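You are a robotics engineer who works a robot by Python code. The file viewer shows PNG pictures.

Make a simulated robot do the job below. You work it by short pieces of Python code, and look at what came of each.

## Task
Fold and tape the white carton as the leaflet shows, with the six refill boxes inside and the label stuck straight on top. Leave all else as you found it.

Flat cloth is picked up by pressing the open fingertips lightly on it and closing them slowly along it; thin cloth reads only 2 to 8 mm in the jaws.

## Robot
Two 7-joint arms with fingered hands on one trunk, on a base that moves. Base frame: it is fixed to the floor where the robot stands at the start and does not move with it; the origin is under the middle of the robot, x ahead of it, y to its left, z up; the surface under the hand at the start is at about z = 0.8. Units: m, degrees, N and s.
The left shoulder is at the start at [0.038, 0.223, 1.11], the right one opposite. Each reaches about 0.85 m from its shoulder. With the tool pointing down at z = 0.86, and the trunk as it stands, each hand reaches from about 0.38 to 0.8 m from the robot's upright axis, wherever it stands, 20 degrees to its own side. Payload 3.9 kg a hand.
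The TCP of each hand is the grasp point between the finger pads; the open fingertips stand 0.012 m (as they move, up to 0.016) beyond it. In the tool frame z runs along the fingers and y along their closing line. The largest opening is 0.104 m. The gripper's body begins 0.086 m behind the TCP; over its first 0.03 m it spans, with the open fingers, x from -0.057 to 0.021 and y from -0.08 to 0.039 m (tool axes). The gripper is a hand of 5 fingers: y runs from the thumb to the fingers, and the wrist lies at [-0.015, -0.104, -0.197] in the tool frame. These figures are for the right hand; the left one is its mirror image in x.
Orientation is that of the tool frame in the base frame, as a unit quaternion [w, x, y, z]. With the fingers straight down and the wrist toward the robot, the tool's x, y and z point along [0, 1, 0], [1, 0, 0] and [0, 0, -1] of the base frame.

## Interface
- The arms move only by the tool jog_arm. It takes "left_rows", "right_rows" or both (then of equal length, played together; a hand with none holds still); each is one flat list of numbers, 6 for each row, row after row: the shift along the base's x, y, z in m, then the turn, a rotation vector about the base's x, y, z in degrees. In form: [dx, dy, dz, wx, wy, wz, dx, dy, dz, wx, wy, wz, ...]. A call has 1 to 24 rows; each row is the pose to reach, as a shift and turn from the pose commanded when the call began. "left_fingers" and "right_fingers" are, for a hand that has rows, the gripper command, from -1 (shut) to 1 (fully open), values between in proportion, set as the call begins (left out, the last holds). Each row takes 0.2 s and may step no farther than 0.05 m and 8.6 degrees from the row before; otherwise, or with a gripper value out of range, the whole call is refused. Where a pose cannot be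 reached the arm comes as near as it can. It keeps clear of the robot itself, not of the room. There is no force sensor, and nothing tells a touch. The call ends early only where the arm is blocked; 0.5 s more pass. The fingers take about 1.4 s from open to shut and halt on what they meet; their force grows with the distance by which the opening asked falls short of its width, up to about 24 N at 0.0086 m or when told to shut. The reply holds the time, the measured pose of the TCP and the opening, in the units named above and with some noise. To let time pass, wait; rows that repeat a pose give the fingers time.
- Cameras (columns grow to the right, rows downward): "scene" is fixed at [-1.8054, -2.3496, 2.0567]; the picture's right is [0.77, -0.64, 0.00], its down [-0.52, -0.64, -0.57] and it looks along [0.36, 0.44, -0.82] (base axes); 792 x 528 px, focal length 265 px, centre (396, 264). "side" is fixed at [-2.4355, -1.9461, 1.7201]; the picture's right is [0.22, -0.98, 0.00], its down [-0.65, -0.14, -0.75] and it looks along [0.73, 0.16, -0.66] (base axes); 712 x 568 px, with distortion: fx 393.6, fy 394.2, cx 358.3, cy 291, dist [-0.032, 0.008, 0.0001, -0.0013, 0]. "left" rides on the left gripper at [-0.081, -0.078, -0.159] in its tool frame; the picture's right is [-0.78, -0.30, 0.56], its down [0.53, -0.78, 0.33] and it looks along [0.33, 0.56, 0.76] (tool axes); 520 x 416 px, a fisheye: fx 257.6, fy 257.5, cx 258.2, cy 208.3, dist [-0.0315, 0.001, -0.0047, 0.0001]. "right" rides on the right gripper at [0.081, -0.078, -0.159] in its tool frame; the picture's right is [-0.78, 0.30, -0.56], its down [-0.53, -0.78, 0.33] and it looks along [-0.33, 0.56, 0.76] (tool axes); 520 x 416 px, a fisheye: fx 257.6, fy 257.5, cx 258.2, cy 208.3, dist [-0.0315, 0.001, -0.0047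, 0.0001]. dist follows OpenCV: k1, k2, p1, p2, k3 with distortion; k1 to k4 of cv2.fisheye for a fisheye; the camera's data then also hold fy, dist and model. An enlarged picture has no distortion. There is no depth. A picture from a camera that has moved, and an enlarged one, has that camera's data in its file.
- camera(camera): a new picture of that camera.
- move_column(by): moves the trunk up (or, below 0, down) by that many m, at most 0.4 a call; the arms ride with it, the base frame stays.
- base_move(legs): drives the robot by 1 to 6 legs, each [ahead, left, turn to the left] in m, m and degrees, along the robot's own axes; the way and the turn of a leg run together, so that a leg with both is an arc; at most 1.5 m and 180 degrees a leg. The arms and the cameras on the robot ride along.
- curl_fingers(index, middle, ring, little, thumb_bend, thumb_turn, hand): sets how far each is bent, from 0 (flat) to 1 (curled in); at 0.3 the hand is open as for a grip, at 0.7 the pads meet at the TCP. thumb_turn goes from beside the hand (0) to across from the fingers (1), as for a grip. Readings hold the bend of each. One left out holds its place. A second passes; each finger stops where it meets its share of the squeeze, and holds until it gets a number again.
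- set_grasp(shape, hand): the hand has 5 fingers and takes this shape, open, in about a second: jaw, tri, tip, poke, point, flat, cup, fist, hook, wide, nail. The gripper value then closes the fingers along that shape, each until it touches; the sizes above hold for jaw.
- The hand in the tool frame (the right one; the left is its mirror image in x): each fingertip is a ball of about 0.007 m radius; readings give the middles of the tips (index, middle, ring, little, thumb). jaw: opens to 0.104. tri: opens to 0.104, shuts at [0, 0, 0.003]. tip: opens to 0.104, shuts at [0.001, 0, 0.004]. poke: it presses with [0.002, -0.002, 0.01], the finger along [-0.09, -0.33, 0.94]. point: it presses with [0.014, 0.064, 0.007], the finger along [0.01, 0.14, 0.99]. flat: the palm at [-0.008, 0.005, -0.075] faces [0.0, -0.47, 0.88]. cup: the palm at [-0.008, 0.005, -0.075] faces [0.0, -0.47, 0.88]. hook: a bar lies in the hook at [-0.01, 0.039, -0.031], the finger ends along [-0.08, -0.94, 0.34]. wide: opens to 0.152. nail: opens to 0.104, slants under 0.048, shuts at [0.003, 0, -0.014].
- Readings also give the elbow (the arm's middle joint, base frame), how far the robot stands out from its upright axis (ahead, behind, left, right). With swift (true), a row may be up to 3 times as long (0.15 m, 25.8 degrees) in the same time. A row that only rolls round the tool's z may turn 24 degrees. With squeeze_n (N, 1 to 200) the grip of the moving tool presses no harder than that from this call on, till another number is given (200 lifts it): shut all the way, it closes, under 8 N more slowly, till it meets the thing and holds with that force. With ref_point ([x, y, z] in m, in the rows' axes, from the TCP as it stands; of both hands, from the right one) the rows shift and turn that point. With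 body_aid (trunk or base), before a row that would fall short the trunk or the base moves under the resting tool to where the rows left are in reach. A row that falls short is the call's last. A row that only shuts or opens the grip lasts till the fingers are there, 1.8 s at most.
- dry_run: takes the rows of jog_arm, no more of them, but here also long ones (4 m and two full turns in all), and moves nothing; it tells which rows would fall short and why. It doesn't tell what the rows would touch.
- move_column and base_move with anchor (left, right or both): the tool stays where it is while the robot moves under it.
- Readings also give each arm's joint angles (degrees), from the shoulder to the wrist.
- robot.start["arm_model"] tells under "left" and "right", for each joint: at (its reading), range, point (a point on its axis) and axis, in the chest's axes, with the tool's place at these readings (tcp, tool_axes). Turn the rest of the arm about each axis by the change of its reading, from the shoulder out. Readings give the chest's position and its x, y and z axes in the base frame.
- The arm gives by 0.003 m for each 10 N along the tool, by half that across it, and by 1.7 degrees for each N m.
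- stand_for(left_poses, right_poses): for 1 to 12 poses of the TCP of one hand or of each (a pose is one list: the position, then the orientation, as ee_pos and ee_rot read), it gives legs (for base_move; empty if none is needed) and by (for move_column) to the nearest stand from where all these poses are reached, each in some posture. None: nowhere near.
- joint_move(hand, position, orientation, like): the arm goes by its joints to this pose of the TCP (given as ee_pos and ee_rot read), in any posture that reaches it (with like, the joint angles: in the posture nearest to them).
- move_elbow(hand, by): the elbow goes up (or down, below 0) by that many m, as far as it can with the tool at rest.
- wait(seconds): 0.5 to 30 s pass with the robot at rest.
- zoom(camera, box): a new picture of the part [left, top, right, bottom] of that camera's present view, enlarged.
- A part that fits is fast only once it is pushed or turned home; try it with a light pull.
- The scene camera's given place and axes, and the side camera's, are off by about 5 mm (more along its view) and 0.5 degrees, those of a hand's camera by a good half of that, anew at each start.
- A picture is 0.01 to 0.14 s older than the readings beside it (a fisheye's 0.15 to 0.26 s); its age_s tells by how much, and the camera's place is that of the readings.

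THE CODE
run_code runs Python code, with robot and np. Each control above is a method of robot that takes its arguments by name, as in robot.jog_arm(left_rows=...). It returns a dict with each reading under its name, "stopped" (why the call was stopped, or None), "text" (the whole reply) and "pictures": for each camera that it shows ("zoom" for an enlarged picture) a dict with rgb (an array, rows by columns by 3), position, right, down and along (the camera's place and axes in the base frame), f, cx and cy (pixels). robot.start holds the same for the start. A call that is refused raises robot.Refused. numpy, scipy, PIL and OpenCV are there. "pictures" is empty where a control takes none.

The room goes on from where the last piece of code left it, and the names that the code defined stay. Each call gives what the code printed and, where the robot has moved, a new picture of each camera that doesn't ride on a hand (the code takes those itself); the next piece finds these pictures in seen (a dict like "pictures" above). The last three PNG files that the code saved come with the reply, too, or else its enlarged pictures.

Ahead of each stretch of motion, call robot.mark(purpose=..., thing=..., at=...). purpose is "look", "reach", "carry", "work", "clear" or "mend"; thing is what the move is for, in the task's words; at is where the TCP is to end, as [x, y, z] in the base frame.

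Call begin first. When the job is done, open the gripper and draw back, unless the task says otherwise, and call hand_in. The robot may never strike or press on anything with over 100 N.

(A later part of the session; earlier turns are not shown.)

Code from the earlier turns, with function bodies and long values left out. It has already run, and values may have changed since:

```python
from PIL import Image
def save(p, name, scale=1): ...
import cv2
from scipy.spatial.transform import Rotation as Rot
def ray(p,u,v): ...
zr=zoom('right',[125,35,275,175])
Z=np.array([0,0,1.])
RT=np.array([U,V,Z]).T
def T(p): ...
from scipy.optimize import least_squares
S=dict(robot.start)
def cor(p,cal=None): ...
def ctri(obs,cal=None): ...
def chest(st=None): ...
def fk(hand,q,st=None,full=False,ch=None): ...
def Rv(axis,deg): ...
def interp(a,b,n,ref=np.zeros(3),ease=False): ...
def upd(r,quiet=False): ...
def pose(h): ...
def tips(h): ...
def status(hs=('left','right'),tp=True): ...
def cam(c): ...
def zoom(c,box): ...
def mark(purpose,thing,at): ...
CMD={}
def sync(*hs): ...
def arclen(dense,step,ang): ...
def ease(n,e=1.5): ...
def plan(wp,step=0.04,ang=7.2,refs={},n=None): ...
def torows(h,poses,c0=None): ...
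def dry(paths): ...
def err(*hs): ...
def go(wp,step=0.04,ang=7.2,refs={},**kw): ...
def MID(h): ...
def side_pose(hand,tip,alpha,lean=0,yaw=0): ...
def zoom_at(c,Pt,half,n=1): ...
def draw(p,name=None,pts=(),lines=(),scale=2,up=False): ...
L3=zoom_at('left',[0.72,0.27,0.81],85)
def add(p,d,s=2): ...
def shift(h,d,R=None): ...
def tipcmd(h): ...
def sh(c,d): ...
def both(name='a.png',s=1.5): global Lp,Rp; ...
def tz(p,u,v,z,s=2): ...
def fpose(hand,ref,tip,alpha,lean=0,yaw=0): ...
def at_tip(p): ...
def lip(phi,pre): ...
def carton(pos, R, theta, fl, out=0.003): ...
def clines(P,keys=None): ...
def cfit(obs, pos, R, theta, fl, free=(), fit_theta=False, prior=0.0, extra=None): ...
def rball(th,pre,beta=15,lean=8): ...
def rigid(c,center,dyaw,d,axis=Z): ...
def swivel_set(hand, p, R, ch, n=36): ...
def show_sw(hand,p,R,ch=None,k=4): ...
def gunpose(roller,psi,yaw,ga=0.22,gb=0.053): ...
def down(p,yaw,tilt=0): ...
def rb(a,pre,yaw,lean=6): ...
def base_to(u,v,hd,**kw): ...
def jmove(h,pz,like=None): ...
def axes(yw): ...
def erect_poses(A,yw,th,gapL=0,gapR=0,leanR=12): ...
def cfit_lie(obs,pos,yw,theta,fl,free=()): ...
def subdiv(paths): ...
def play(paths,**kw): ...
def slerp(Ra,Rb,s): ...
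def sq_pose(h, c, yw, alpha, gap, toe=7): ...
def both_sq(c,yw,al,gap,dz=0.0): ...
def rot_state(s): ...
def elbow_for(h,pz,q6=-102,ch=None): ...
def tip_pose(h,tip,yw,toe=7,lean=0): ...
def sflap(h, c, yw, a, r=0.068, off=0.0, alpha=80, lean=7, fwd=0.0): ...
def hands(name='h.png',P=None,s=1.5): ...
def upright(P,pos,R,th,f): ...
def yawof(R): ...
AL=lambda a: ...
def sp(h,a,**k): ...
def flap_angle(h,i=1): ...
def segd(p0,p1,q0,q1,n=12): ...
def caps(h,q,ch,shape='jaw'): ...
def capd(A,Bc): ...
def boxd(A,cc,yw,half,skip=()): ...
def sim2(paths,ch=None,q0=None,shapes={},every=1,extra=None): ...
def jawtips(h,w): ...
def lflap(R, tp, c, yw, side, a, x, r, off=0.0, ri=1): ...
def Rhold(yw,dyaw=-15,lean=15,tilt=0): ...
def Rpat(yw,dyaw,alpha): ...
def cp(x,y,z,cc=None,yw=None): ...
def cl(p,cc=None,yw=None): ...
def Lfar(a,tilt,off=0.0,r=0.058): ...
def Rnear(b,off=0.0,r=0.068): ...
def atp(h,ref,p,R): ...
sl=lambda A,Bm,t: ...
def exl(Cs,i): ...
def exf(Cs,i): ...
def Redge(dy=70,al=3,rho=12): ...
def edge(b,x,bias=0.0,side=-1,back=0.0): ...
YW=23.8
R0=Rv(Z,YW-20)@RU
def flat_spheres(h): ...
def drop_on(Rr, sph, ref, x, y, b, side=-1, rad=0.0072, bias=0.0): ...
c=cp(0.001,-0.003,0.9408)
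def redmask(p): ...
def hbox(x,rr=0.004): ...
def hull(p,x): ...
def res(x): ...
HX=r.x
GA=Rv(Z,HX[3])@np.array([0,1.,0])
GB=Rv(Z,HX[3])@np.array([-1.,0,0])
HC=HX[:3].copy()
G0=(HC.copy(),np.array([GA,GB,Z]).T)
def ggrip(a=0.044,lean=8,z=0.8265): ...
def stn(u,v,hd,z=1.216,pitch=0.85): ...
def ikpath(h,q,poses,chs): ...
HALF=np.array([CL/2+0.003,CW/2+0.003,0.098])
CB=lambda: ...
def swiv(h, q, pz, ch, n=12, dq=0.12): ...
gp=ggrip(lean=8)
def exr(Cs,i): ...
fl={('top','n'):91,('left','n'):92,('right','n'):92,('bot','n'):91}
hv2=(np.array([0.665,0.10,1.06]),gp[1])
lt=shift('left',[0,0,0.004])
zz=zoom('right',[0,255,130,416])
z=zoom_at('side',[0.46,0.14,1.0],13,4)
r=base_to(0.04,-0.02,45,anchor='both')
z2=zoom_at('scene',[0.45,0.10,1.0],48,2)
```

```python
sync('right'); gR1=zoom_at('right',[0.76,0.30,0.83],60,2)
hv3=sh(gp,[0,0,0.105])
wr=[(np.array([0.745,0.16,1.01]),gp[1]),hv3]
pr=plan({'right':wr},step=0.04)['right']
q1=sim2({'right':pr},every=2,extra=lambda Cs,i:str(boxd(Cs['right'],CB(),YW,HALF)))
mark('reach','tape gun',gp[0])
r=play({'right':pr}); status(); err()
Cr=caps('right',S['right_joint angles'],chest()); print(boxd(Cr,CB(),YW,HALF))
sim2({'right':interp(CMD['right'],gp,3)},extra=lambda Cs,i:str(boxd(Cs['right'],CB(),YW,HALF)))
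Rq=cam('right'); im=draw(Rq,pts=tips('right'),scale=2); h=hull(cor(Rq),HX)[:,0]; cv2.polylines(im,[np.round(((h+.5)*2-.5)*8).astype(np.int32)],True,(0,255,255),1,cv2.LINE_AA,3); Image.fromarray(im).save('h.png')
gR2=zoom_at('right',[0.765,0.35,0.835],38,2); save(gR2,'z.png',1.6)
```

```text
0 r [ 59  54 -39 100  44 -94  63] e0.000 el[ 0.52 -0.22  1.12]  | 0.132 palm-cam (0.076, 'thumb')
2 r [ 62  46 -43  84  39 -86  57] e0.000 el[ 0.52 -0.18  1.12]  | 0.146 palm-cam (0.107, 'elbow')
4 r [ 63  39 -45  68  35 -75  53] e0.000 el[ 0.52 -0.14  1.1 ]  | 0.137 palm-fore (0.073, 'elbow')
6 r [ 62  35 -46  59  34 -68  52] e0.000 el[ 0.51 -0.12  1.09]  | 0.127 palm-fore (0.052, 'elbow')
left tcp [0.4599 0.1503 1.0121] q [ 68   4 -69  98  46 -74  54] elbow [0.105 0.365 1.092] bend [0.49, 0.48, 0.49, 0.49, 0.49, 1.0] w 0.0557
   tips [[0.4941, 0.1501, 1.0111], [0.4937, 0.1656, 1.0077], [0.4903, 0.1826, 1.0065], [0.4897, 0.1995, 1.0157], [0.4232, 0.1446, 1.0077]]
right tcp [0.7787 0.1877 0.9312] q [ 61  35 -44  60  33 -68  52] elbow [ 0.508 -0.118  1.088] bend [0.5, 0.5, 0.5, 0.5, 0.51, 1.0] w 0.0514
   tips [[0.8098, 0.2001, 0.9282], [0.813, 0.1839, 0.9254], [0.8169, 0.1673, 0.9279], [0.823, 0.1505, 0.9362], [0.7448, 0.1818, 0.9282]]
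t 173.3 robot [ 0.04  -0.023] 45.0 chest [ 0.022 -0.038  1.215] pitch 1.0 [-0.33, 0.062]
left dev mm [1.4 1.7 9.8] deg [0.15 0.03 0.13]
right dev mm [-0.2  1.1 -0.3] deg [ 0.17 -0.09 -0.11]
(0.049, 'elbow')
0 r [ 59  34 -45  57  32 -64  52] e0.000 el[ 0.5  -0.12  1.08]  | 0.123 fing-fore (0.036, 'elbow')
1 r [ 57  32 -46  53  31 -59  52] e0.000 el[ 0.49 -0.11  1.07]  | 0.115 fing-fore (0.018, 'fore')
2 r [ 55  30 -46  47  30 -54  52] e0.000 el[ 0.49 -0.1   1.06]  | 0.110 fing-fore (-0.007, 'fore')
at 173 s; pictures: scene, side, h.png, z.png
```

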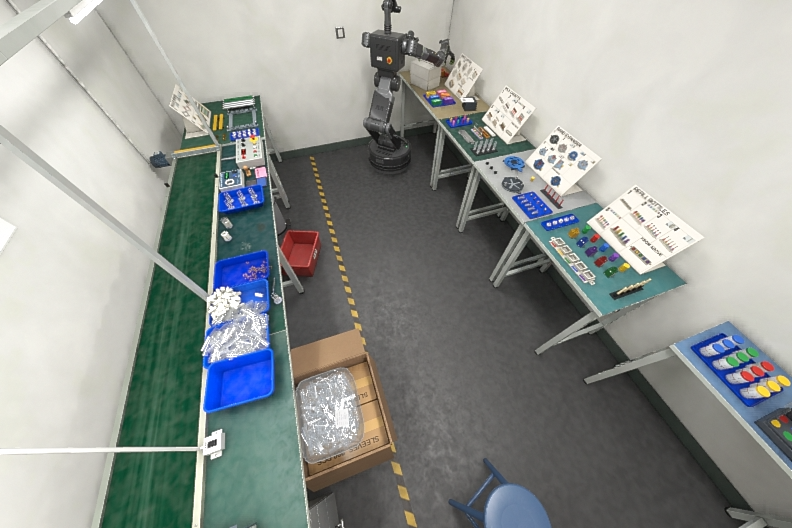

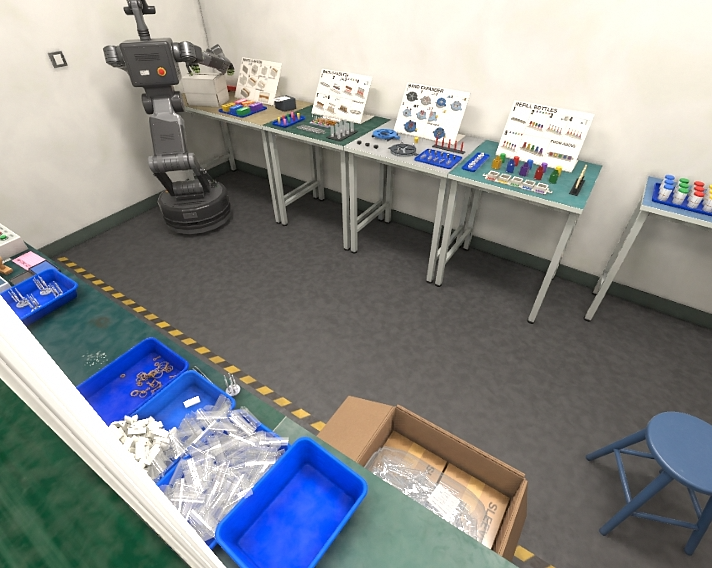

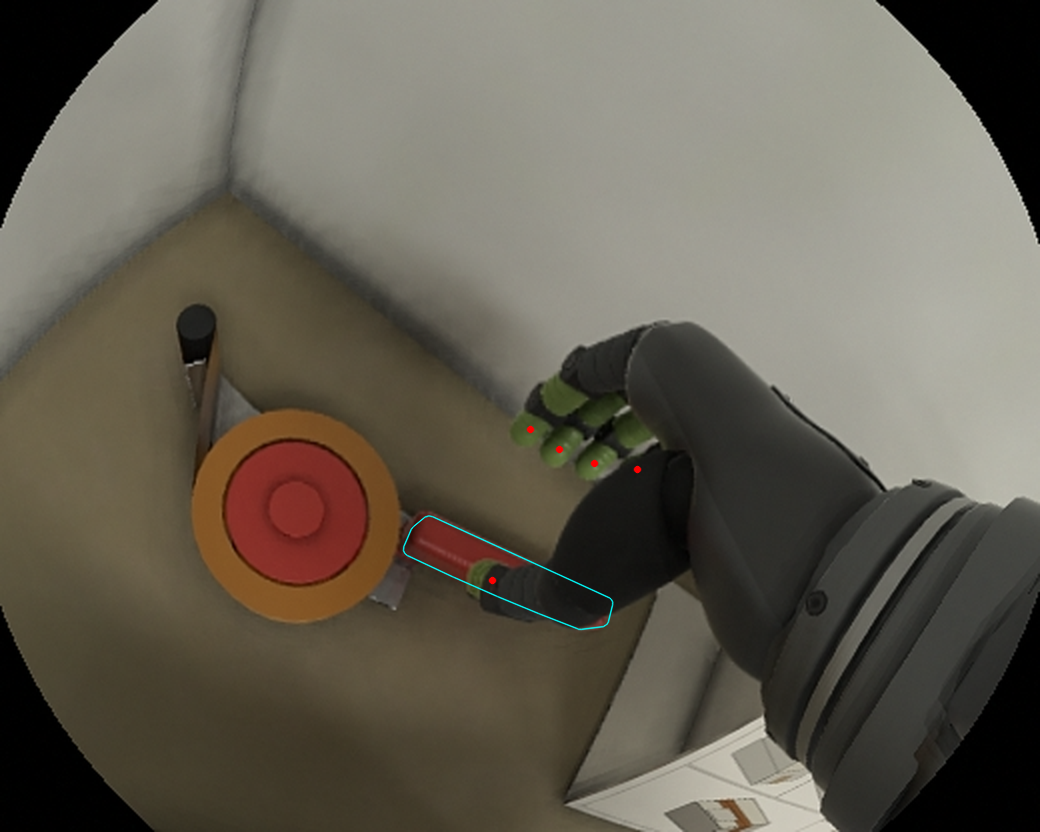

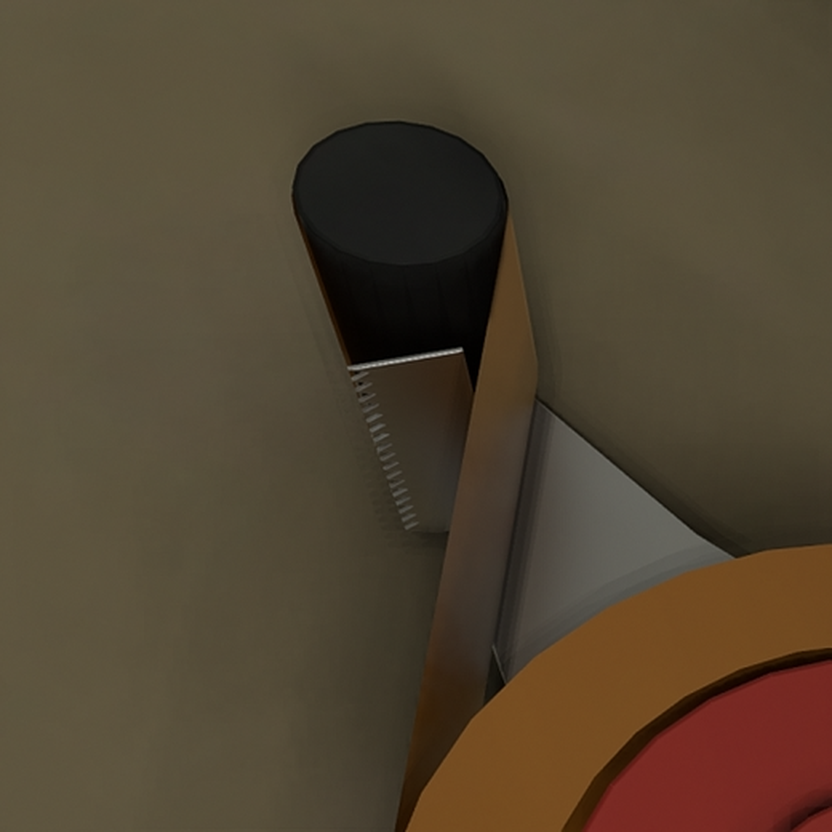

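```python
CMD['left']=(np.array([0.4599,0.1492,1.0086]),CMD['left'][1])
s1=780/zr['rgb'].shape[1]; s2=780/L3['rgb'].shape[1]
def t3(obs):
    o=ctri(obs); 
    return o
rol=t3([(gR2,400,193,1.6),(zr,261,191,s1),(L3,219,374,s2)]); print('roller top',rol)
bt=t3([(gR2,349,367,1.6),(zr,240,228,s1),(L3,201,434,s2)]); print('blade tip top',bt)
br=t3([(gR2,462,350,1.6),(zr,273,237,s1),(L3,218,434,s2)]); print('blade root top',br)
bb=t3([(gR2,408,530,1.6),(zr,221,323,s1),(L3,137,482,s2)]); print('blade tip bottom',bb)
hb=t3([(Rq,296,509,2),(zr,367,424,s1)]); print('hub',hb)
```

```text
roller top (array([0.8614, 0.0762, 0.8544]), [0.0009, 0.001, 0.0003])
blade tip top (array([0.8335, 0.0692, 0.8547]), [0.0009, 0.0009, 0.0003])
blade root top (array([0.8413, 0.0592, 0.8551]), [0.0008, 0.001, 0.0002])
blade tip bottom (array([0.8334, 0.0687, 0.8046]), [0.001, 0.0012, 0.0002])
hub (array([ 0.7834, -0.0161,  0.8578]), [0.001, 0.001])
at 173 s; pictures: none, as the robot has not moved
```

```python
gl=lambda p:(T(p)-HC)@G0[1]
for n,x in (('roller',rol),('blade tip',bt),('blade root',br),('blade bottom',bb),('hub',hb)): print(n,gl(x[0]).round(4),T(x[0]).round(4))
ed=np.array([tz(gR2,u,v,0.8544,1.6) for u,v in ((293,195),(400,122),(508,195),(402,265),(325,142),(478,143),(325,244),(478,244))]); print('roller r',np.linalg.norm(ed-ed.mean(0),axis=1).round(4), ((ed.mean(0)-HC)@G0[1]).round(4))
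ed=np.array([tz(Rq,u,v,0.853,2) for u,v in ((192,510),(296,409),(400,510),(296,612),(222,438),(370,438))]); hcen=T(hb[0]); print('roll R',np.linalg.norm((ed-hcen)[:,:2],axis=1).round(4))
RO=gl(rol[0]); RO[2]=-0.001; BL=gl(bt[0])-RO; HU=gl(hb[0])-RO; print(RO,BL,HU)
for ph in (30,35,40,42,45,48,50,55,60):
    n=np.array([np.cos(np.radians(ph)),np.sin(np.radians(ph))]); t=np.array([-n[1],n[0]])
    print(ph,'blade gap %.4f along %.4f'%(0.012-BL[:2]@n,BL[:2]@t),'roll gap %.4f along %.3f'%(0.012-HU[:2]@n-0.055,HU[:2]@t))
```

```text
roller [ 0.2282 -0.0366  0.0238] [0.7796 0.3744 0.8544]
blade tip [ 0.2167 -0.0102  0.0242] [0.7559 0.358  0.8547]
blade root [ 0.2081 -0.0195  0.0246] [0.7666 0.3514 0.8551]
blade bottom [ 0.2162 -0.0102 -0.026 ] [0.756  0.3575 0.8046]
hub [0.1242 0.025  0.0273] [0.739  0.2605 0.8578]
roller r [0.0121 0.012  0.0123 0.0117 0.0117 0.0127 0.0122 0.0117] [ 0.2287 -0.0362  0.0239]
roll R [0.0542 0.0547 0.0529 0.0492 0.0542 0.0562]
[ 0.2282 -0.0366 -0.001 ] [-0.0115  0.0264  0.0252] [-0.104   0.0616  0.0283]
30 blade gap 0.0088 along 0.0286 roll gap 0.0163 along 0.105
35 blade gap 0.0063 along 0.0282 roll gap 0.0069 along 0.110
40 blade gap 0.0039 along 0.0276 roll gap -0.0029 along 0.114
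42 blade gap 0.0029 along 0.0273 roll gap -0.0069 along 0.115
45 blade gap 0.0015 along 0.0268 roll gap -0.0130 along 0.117
48 blade gap 0.0001 along 0.0262 roll gap -0.0191 along 0.118
50 blade gap -0.0008 along 0.0258 roll gap -0.0233 along 0.119
55 blade gap -0.0030 along 0.0246 roll gap -0.0338 along 0.121
60 blade gap -0.0051 along 0.0232 roll gap -0.0443 along 0.121
at 173 s; pictures: none, as the robot has not moved
```

```python
mark('reach','tape gun',gp[0])
r=upd(robot.move_elbow(hand='right',by=0.075)); status(('right',),False); err('right')
pr=plan({'right':[sh(gp,[0,0,0.0])]},step=0.028)['right']
sim2({'right':pr},extra=lambda Cs,i:str(boxd(Cs['right'],CB(),YW,HALF)));
```

```text
right tcp [0.7786 0.1881 0.931 ] q [ 79  42 -84  60  54 -57  65] elbow [ 0.529 -0.132  1.164] bend [0.5, 0.5, 0.5, 0.5, 0.51, 1.0] w 0.0514
t 174.8 robot [ 0.04  -0.023] 44.9 chest [ 0.022 -0.038  1.215] pitch 0.9 [-0.33, 0.062]
right dev mm [-0.2  1.5 -0.5] deg [ 0.17 -0.09 -0.11]
0 r [ 78  41 -84  59  54 -56  65] e0.000 el[ 0.53 -0.13  1.16]  | 0.134 palm-fore (0.091, 'fore')
1 r [ 76  40 -85  57  53 -54  66] e0.000 el[ 0.53 -0.13  1.15]  | 0.131 palm-fore (0.074, 'fore')
2 r [ 74  39 -85  55  53 -51  66] e0.000 el[ 0.52 -0.12  1.14]  | 0.128 fing-fore (0.056, 'fore')
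3 r [ 72  38 -85  52  52 -48  66] e0.000 el[ 0.52 -0.12  1.13]  | 0.122 fing-fore (0.037, 'fore')
4 r [ 70  36 -86  49  52 -46  66] e0.000 el[ 0.52 -0.11  1.12]  | 0.118 fing-fore (0.021, 'fore')
5 r [ 69  35 -86  47  52 -45  66] e0.000 el[ 0.51 -0.11  1.11]  | 0.117 fing-fore (0.014, 'fore')
at 175 s; pictures: scene, side
```

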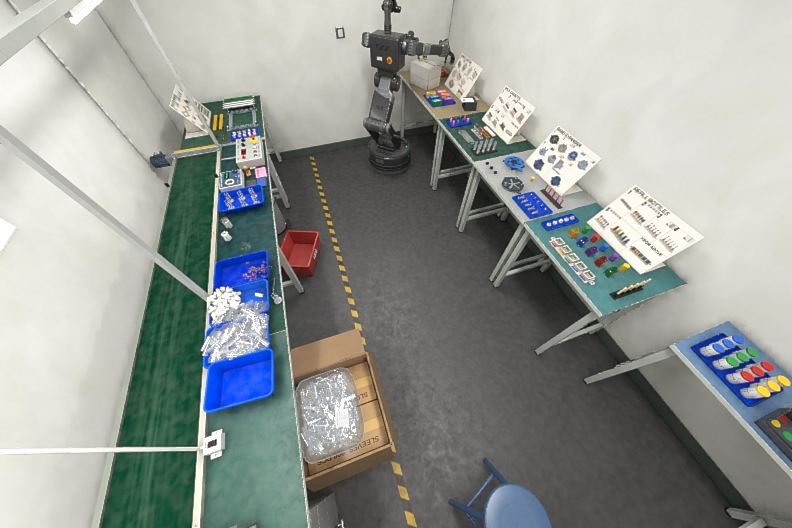

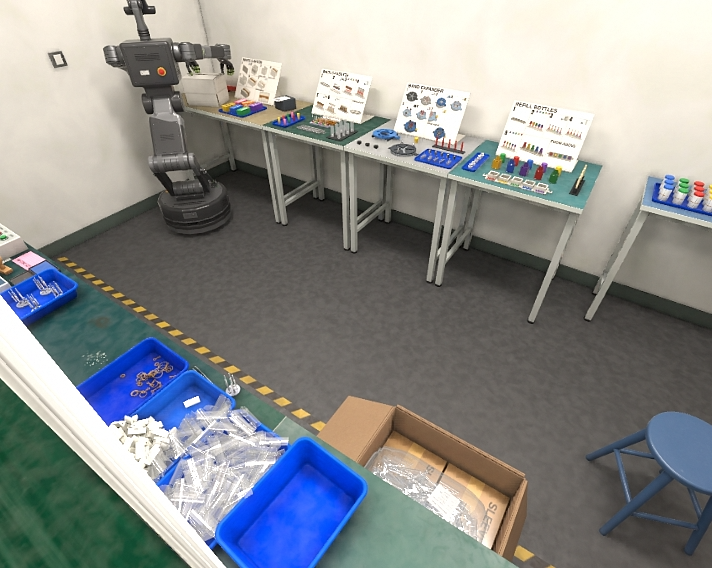

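```python
gp2=sh(gp,[0.0005,-0.001,0]); pr=plan({'right':[gp2]},step=0.028)['right']
mark('reach','tape gun',gp2[0])
r=play({'right':pr}); status(('right',)); err()
print(boxd(caps('right',S['right_joint angles'],chest()),CB(),YW,HALF))
dv=np.linalg.norm(pose('right')[0]-CMD['right'][0])
if not r['stopped'] and dv<0.004:
    r=play({'right':[CMD['right']]},right_fingers=-1.0); status(('right',)); err()
Rq=cam('right'); im=draw(Rq,pts=tips('right'),scale=2); h=hull(cor(Rq),HX)[:,0]; cv2.polylines(im,[np.round(((h+.5)*2-.5)*8).astype(np.int32)],True,(0,255,255),1,cv2.LINE_AA,3); Image.fromarray(im).save('h.png')
z2=zoom_at('scene',[0.65,0.10,0.95],30,2); save(z2,'z2.png',1.3);
```

```text
right tcp [0.7787 0.185  0.8255] q [ 69  36 -86  48  51 -44  67] elbow [ 0.512 -0.107  1.118] bend [0.5, 0.5, 0.5, 0.5, 0.51, 1.0] w 0.0514
   tips [[0.8098, 0.1974, 0.8225], [0.813, 0.1813, 0.8196], [0.8169, 0.1647, 0.8221], [0.823, 0.1479, 0.8304], [0.7448, 0.1791, 0.8225]]
t 176.4 robot [ 0.04  -0.023] 45.0 chest [ 0.022 -0.038  1.215] pitch 1.0 [-0.33, 0.062]
left dev mm [-0.1 -0.5  4. ] deg [ 0.16  0.01 -0.03]
right dev mm [-0.7 -0.5 -1. ] deg [ 0.23  0.01 -0.1 ]
(0.014, 'fore')
right tcp [0.7786 0.1849 0.8252] q [ 69  36 -86  48  51 -44  67] elbow [ 0.516 -0.107  1.116] bend [0.64, 0.65, 0.65, 0.67, 0.63, 1.0] w 0.0161
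   tips [[0.7913, 0.195, 0.822], [0.795, 0.1774, 0.821], [0.7982, 0.1617, 0.8206], [0.8007, 0.1443, 0.8319], [0.7628, 0.1824, 0.8221]]
t 178.5 robot [ 0.04  -0.023] 45.0 chest [ 0.022 -0.038  1.215] pitch 1.0 [-0.33, 0.062]
left dev mm [ 0.  -0.6  3.7] deg [0.21 0.13 0.12]
right dev mm [-0.7 -0.7 -1.3] deg [0.13 0.05 0.15]
at 178 s; pictures: scene, side, h.png, z2.png
```

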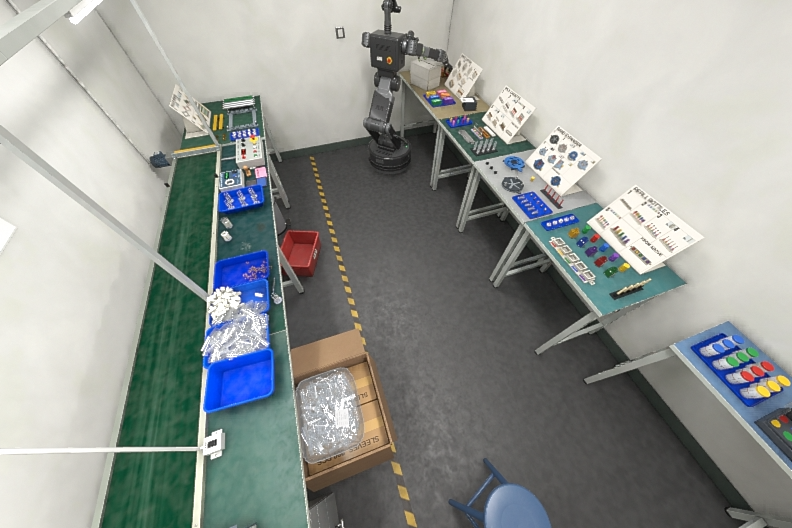

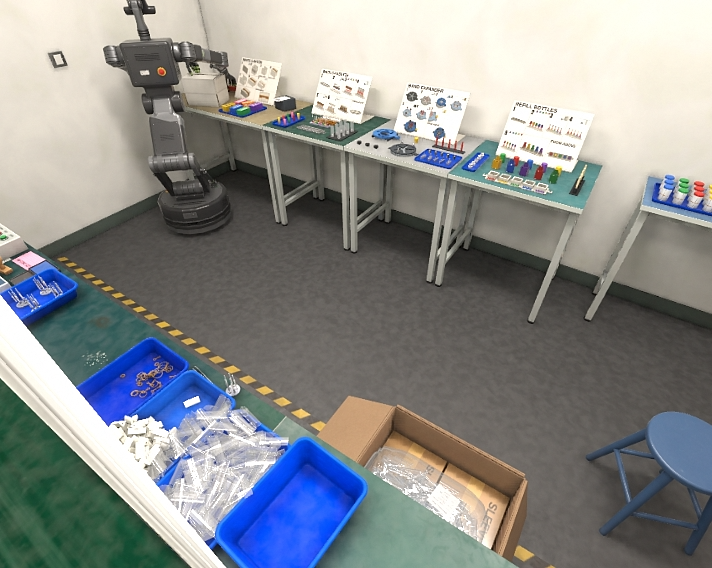

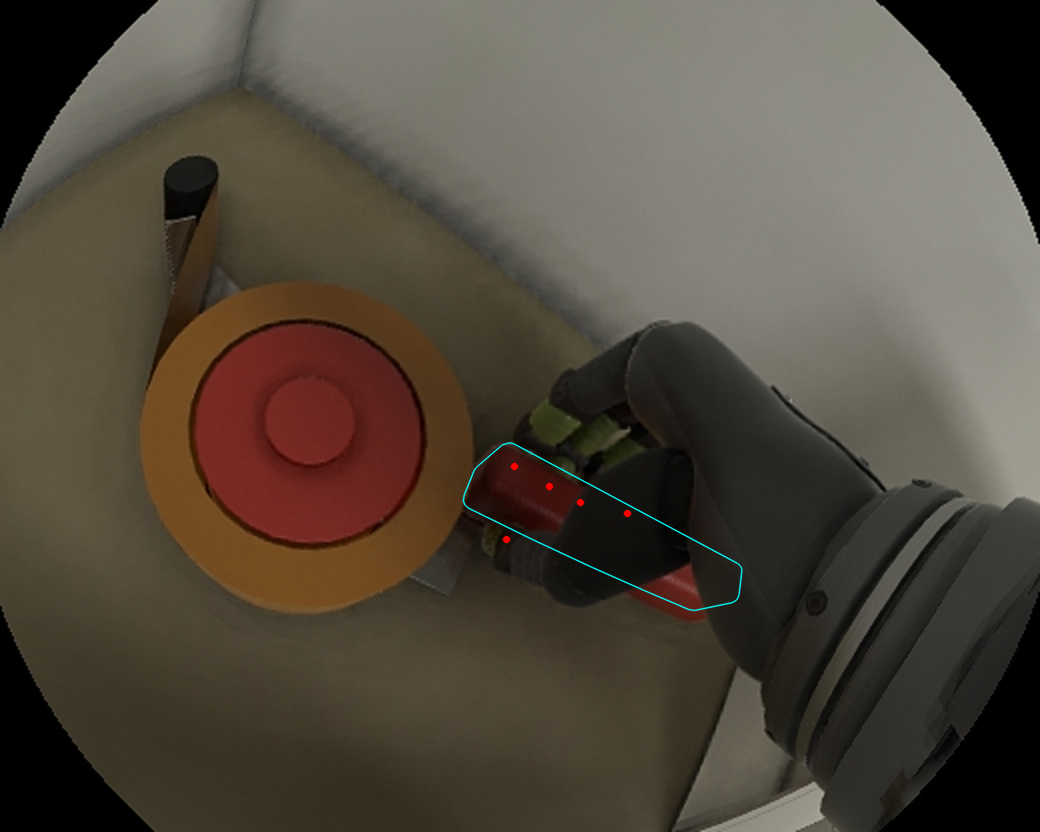

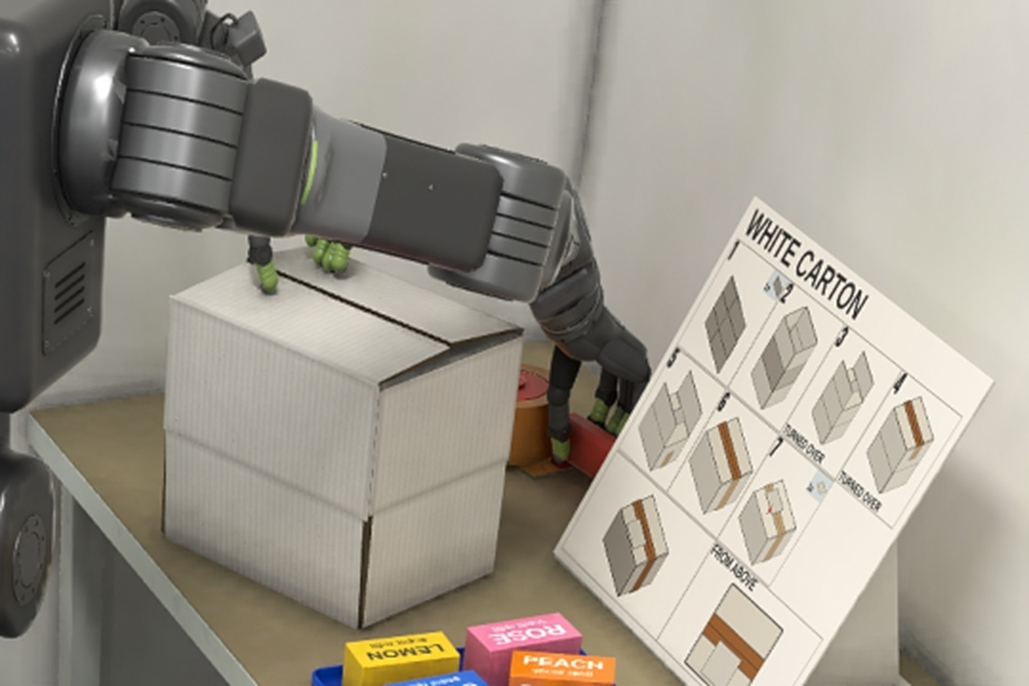

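```python
GRIP0=pose('right'); Rq0=Rq; gA=zoom('right',[60,60,250,250])
pr=plan({'right':[shift('right',[-0.002,0.0,0.075])]},step=0.02)['right']
mark('carry','tape gun',pr[-1][0])
r=play({'right':pr}); status(('right',)); err()
Rq=cam('right'); gB=zoom('right',[60,60,250,250])
Image.fromarray(np.hstack([draw(Rq0,scale=1.5),draw(Rq,scale=1.5)])).save('h.png')
Image.fromarray(np.hstack([draw(gA,scale=1.5),draw(gB,scale=1.5)])).save('z.png')
```

```text
right tcp [0.7774 0.1859 0.9005] q [ 76  41 -86  58  53 -54  67] elbow [ 0.527 -0.133  1.152] bend [0.64, 0.66, 0.66, 0.68, 0.63, 1.0] w 0.0152
   tips [[0.79, 0.1956, 0.8975], [0.7928, 0.1778, 0.896], [0.7952, 0.1623, 0.8972], [0.7973, 0.1459, 0.9077], [0.7612, 0.1838, 0.898]]
t 180.0 robot [ 0.04  -0.023] 44.9 chest [ 0.023 -0.039  1.216] pitch 1.0 [-0.33, 0.062]
left dev mm [ 0.3 -1.   4. ] deg [0.05 0.07 0.03]
right dev mm [ 0.   0.4 -1. ] deg [-0.2  -0.28 -0.19]
at 180 s; pictures: scene, side, h.png, z.png
```

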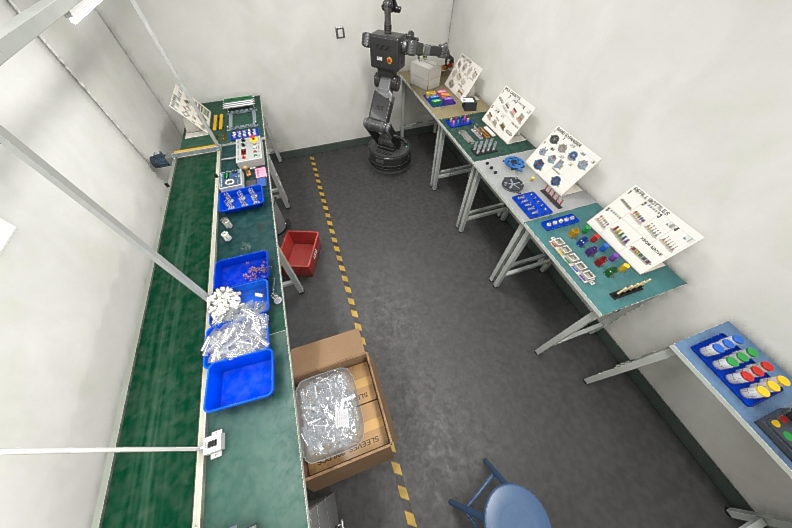

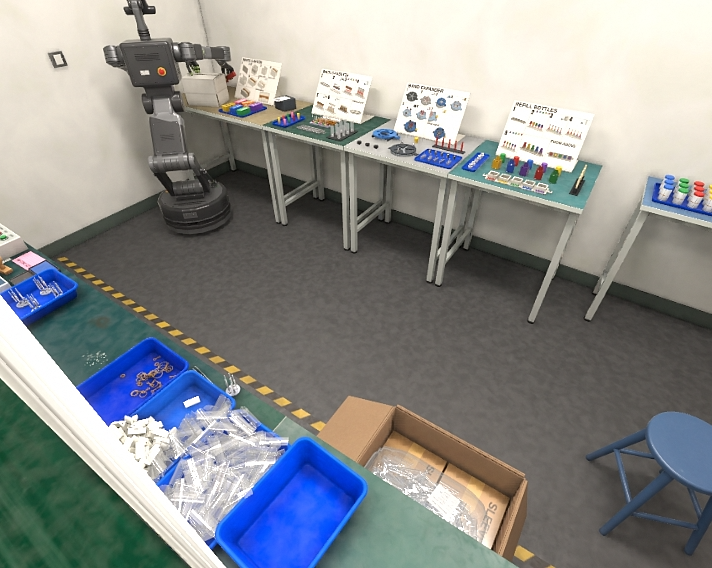

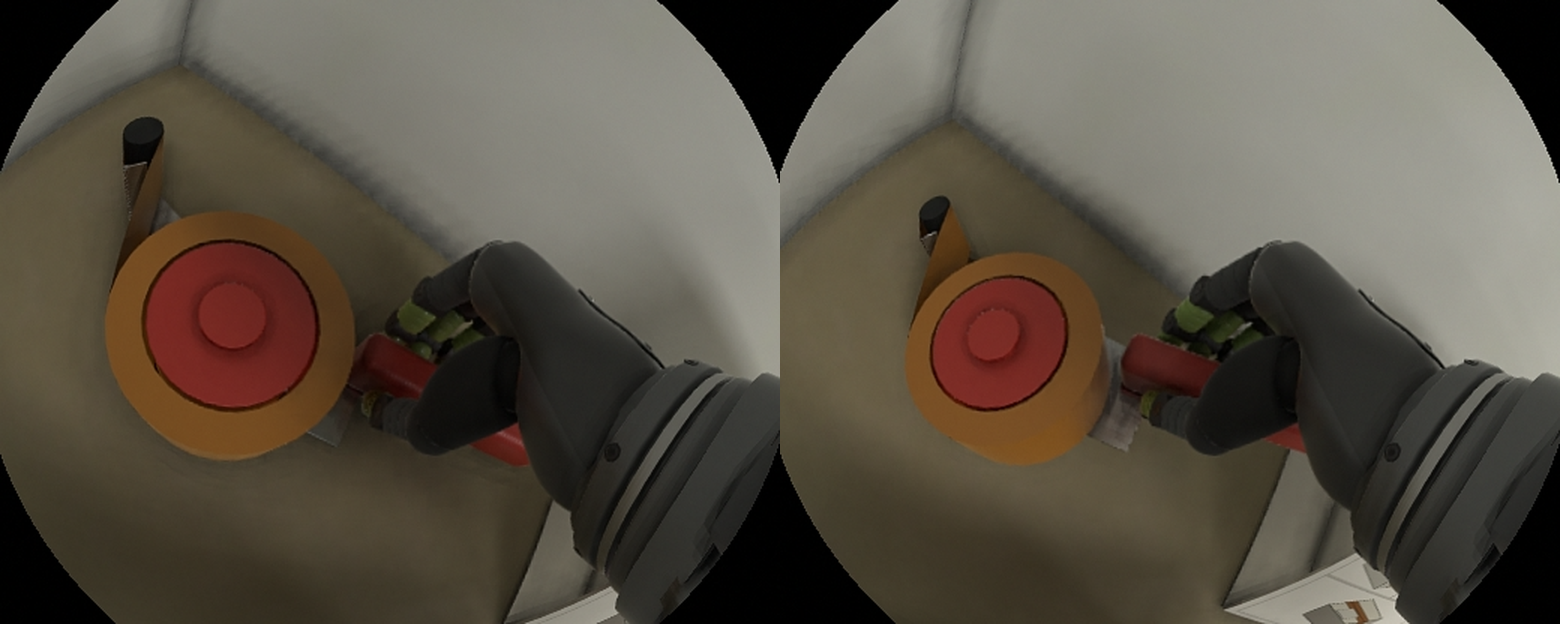

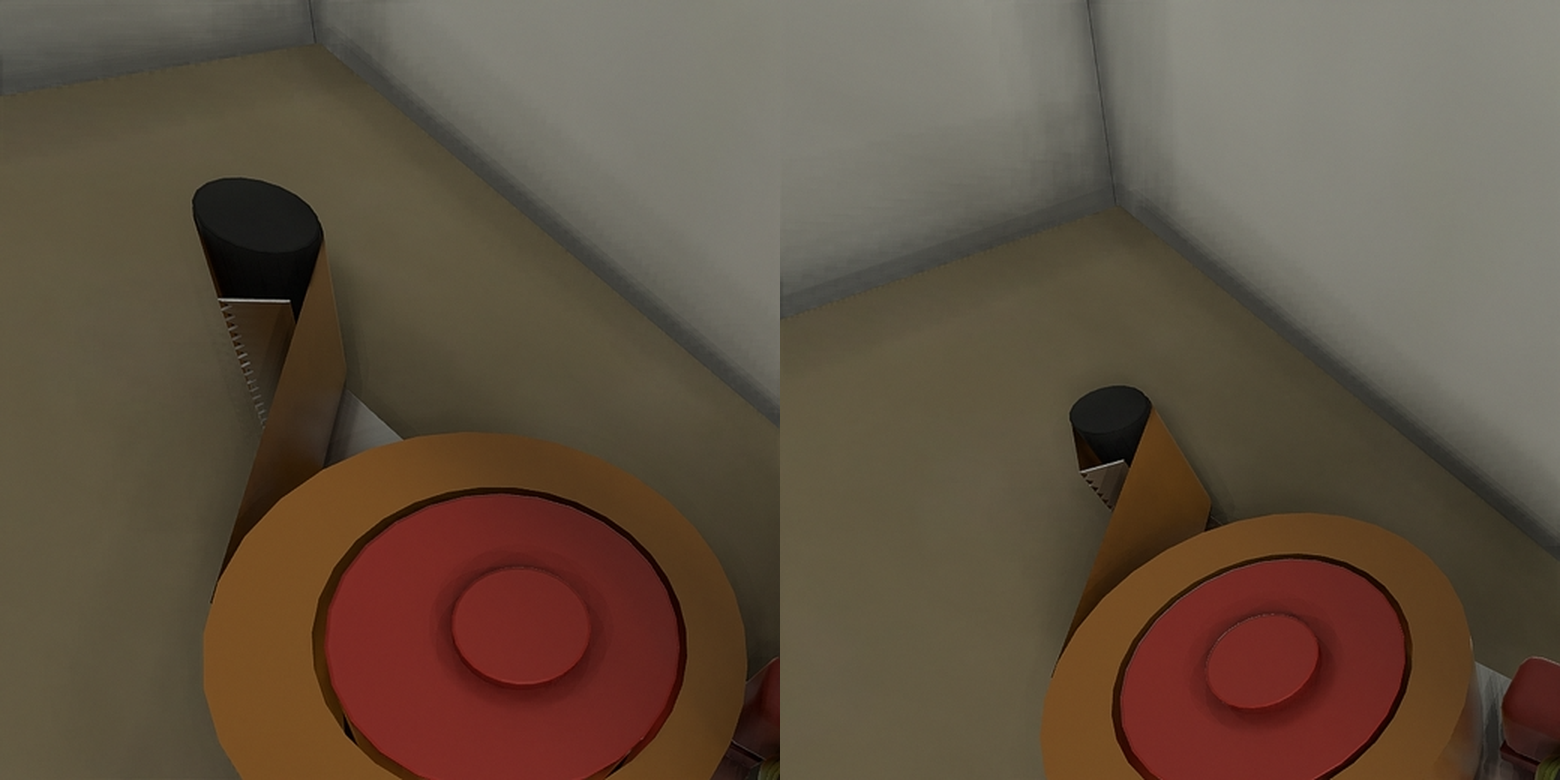

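```python
GF={'rol':np.array([0.2284,-0.0364,0.0238]),'bt':np.array([0.2167,-0.0102,0.0242]),'br':np.array([0.2081,-0.0195,0.0246]),'hub':np.array([0.1242,0.025,0.0273]),'bb':np.array([0.2162,-0.0102,-0.026])}
def ray_t(p,u,v,s):
    o,d=ray(cor(p),(u+.5)/s-.5,(v+.5)/s-.5); return T(o),T(d)
def gfit(obs,G,circ=(),prior=0.02,pin=None):
    # obs: (picture,u,v,scale,feature); circ: (picture,u,v,scale,centre,radius) points on circles about the gun's c axis
    rs=[(ray_t(*o[:4]),GF[o[4]] if isinstance(o[4],str) else o[4]) for o in obs]; cs=[(ray_t(*o[:4]),o[4],o[5]) for o in circ]
    def un(x): return G[0]+x[:3],Rot.from_rotvec(x[3:]).as_matrix()@G[1]
    def res(x):
        p,Rg=un(x); out=[]
        for (o,d),f in rs: out+=list(np.cross(d,p+Rg@f-o)*1000)
        for (o,d),cen,rad in cs:
            ol=Rg.T@(o-p); dl=Rg.T@d; q=ol+dl*(cen[2]-ol[2])/dl[2]; out.append((np.linalg.norm((q-cen)[:2])-rad)*1000)
        if pin is not None: out+=list((p+Rg@pin[0]-pin[1])*1000*pin[2])
        return np.array(out+list(x[:3]*1000*prior)+list(x[3:]*prior*50))
    r=least_squares(res,np.zeros(6),x_scale=[.01]*3+[.1]*3); print('res',np.linalg.norm(r.fun[:3*len(rs)].reshape(-1,3),axis=1).round(1),r.fun[3*len(rs):3*len(rs)+len(cs)].round(1)); return un(r.x)
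def circle(cen,rad,n=40): return np.array([[cen[0]+rad*np.cos(a),cen[1]+rad*np.sin(a),cen[2]] for a in np.linspace(0,2*np.pi,n)])
def glines(G):
    L=[circle(GF['rol'],0.012,16),circle(GF['rol']*[1,1,0]+[0,0,-0.027],0.012,16),circle(GF['hub'],0.013,16),circle(GF['hub']*[1,1,0]+[0,0,0.0225],0.055),np.array([GF['br'],GF['bt'],GF['bb']])]
    for z in(-0.0162,0.0162): L.append(np.array([[0.064,0.01,z],[0.064,-0.01,z],[-0.064,-0.01,z],[-0.064,0.01,z],[0.064,0.01,z]]))
    return [G[0]+l@G[1].T for l in L]
# on the bench, gripped
oA=[(gA,258,215,1.5,'rol'),(gA,218,299,1.5,'bt'),(gA,290,301,1.5,'br'),(gA,521,625,1.5,'hub')]
Ga=gfit(oA,G0,prior=0.02,pin=(np.array([0.1,0,-0.0305]),HC+0.1*GA-0.0305*Z,np.array([0,0,3.]))); print('moved',((Ga[0]-G0[0])*1000).round(1),np.degrees(Rot.from_matrix(Ga[1]@G0[1].T).as_rotvec()).round(1))
PIN=Ga[1].T@(GRIP0[0]+GRIP0[1]@np.array([0.002,0,0.003])-Ga[0]); print('pin',PIN.round(4))
oB=[(gB,330,410,1.5,'rol'),(gB,300,471,1.5,'bt'),(gB,343,461,1.5,'br'),(gB,483,660,1.5,'hub')]
pR=pose('right'); Gg=(Ga[0]+[0,0,0.09],Rv(GB,22)@Ga[1]); 
Gb=gfit(oB,Gg,prior=0.005,pin=(PIN,pR[0]+pR[1]@np.array([0.002,0,0.003]),np.array([0.5,0.5,0.5])))
print('rot',np.degrees(Rot.from_matrix(G0[1].T@Gb[1]).as_rotvec()).round(1),'roller bottom z',(Gb[0]+Gb[1]@np.array([0.24,-0.0364,-0.027]))[2].round(4))
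print('tips in gun',((tips('right')-Gb[0])@Gb[1]).round(4)); print('gun axes in tool',(pR[1].T@Gb[1]).T.round(3))
Image.fromarray(np.hstack([draw(Rq0,lines=glines(Ga),scale=1.5),draw(Rq,lines=glines(Gb),scale=1.5)])).save('h.png')
z=zoom_at('side',[0.78,0.18,0.90],16,3); zl_=zoom_at('left',[0.78,0.18,0.89],60,2)
Image.fromarray(np.hstack([draw(z,scale=1.2)[:680],draw(zl_,scale=1.31)[:680]])).save('z.png')
```

```text
res [0.2 0.2 0.3 0.1] []
moved [-3.5 -1.1  0.4] [ 0.  -1.6 -1.6]
pin [ 0.0453 -0.0016 -0.0083]
res [0.2 0.3 0.4 0.2] []
rot [-2.9 23.4 -3.7] roller bottom z 0.8059
tips in gun [[ 0.0515 -0.0151 -0.0068]
 [ 0.0355 -0.0153 -0.0153]
 [ 0.0207 -0.0155 -0.0205]
 [ 0.0013 -0.0161 -0.0174]
 [ 0.0434  0.015  -0.0077]]
gun axes in tool [[ 0.854  0.068  0.515]
 [ 0.041 -0.997  0.064]
 [ 0.518 -0.034 -0.855]]
at 180 s; pictures: h.png, z.png
```

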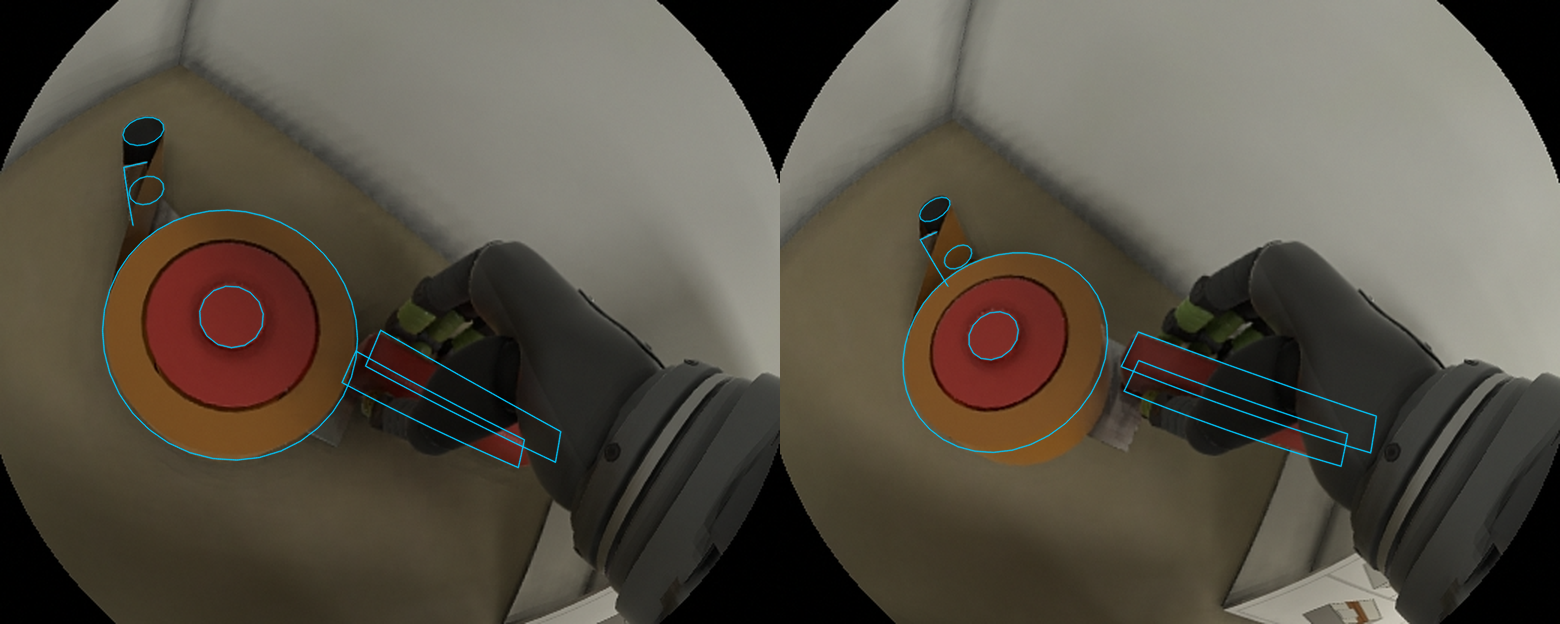

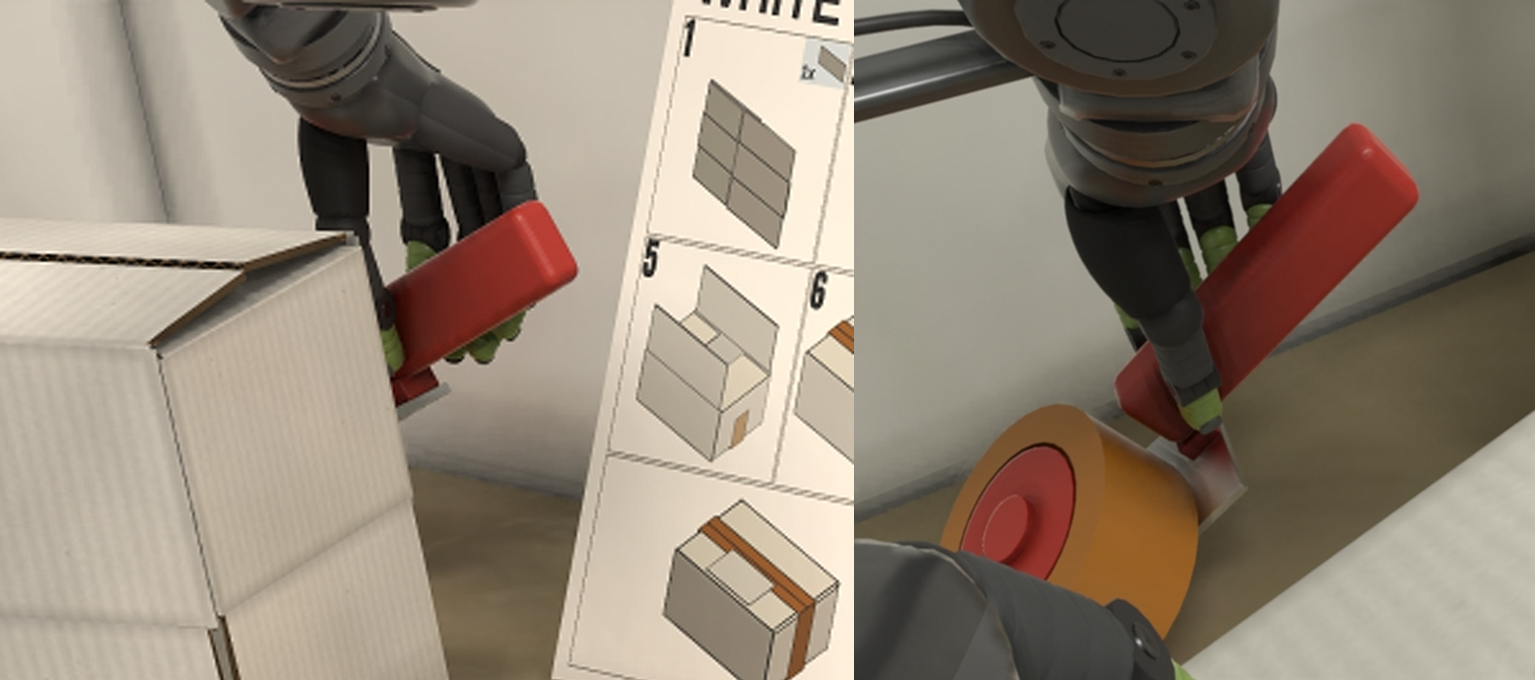

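```python
pr=plan({'right':[shift('right',[-0.003,0.012,0.045]),shift('right',[-0.005,0.012,0.09])]},step=0.014)['right']
mark('carry','tape gun',pr[-1][0])
r=play({'right':pr}); status(('right',)); err()
Rq=cam('right'); gB=zoom('right',[60,100,250,290])
Image.fromarray(np.hstack([draw(Rq,scale=1.5),draw(gB,scale=1.2)])).save('h.png')
z=zoom_at('side',[0.78,0.18,0.98],16,3); zl_=zoom_at('left',[0.78,0.20,0.96],70,2)
Image.fromarray(np.hstack([draw(z,scale=1.2)[:680],draw(zl_,scale=1.31)[:680]])).save('z.png')
```

```text
right tcp [0.7715 0.1992 0.9906] q [ 84  42 -84  62  56 -64  64] elbow [ 0.532 -0.128  1.193] bend [0.64, 0.64, 0.69, 0.69, 0.63, 1.0] w 0.0155
   tips [[0.7853, 0.2069, 0.9877], [0.7889, 0.193, 0.9861], [0.7863, 0.1751, 0.9866], [0.7903, 0.1582, 0.9979], [0.7557, 0.1949, 0.988]]
t 182.0 robot [ 0.04  -0.023] 44.9 chest [ 0.024 -0.037  1.216] pitch 1.0 [-0.33, 0.062]
left dev mm [ 0.3 -0.9  3.9] deg [ 0.12  0.16 -0.06]
right dev mm [-0.9  1.6 -0.9] deg [-0.03  0.02 -0.17]
at 182 s; pictures: scene, side, h.png, z.png
```

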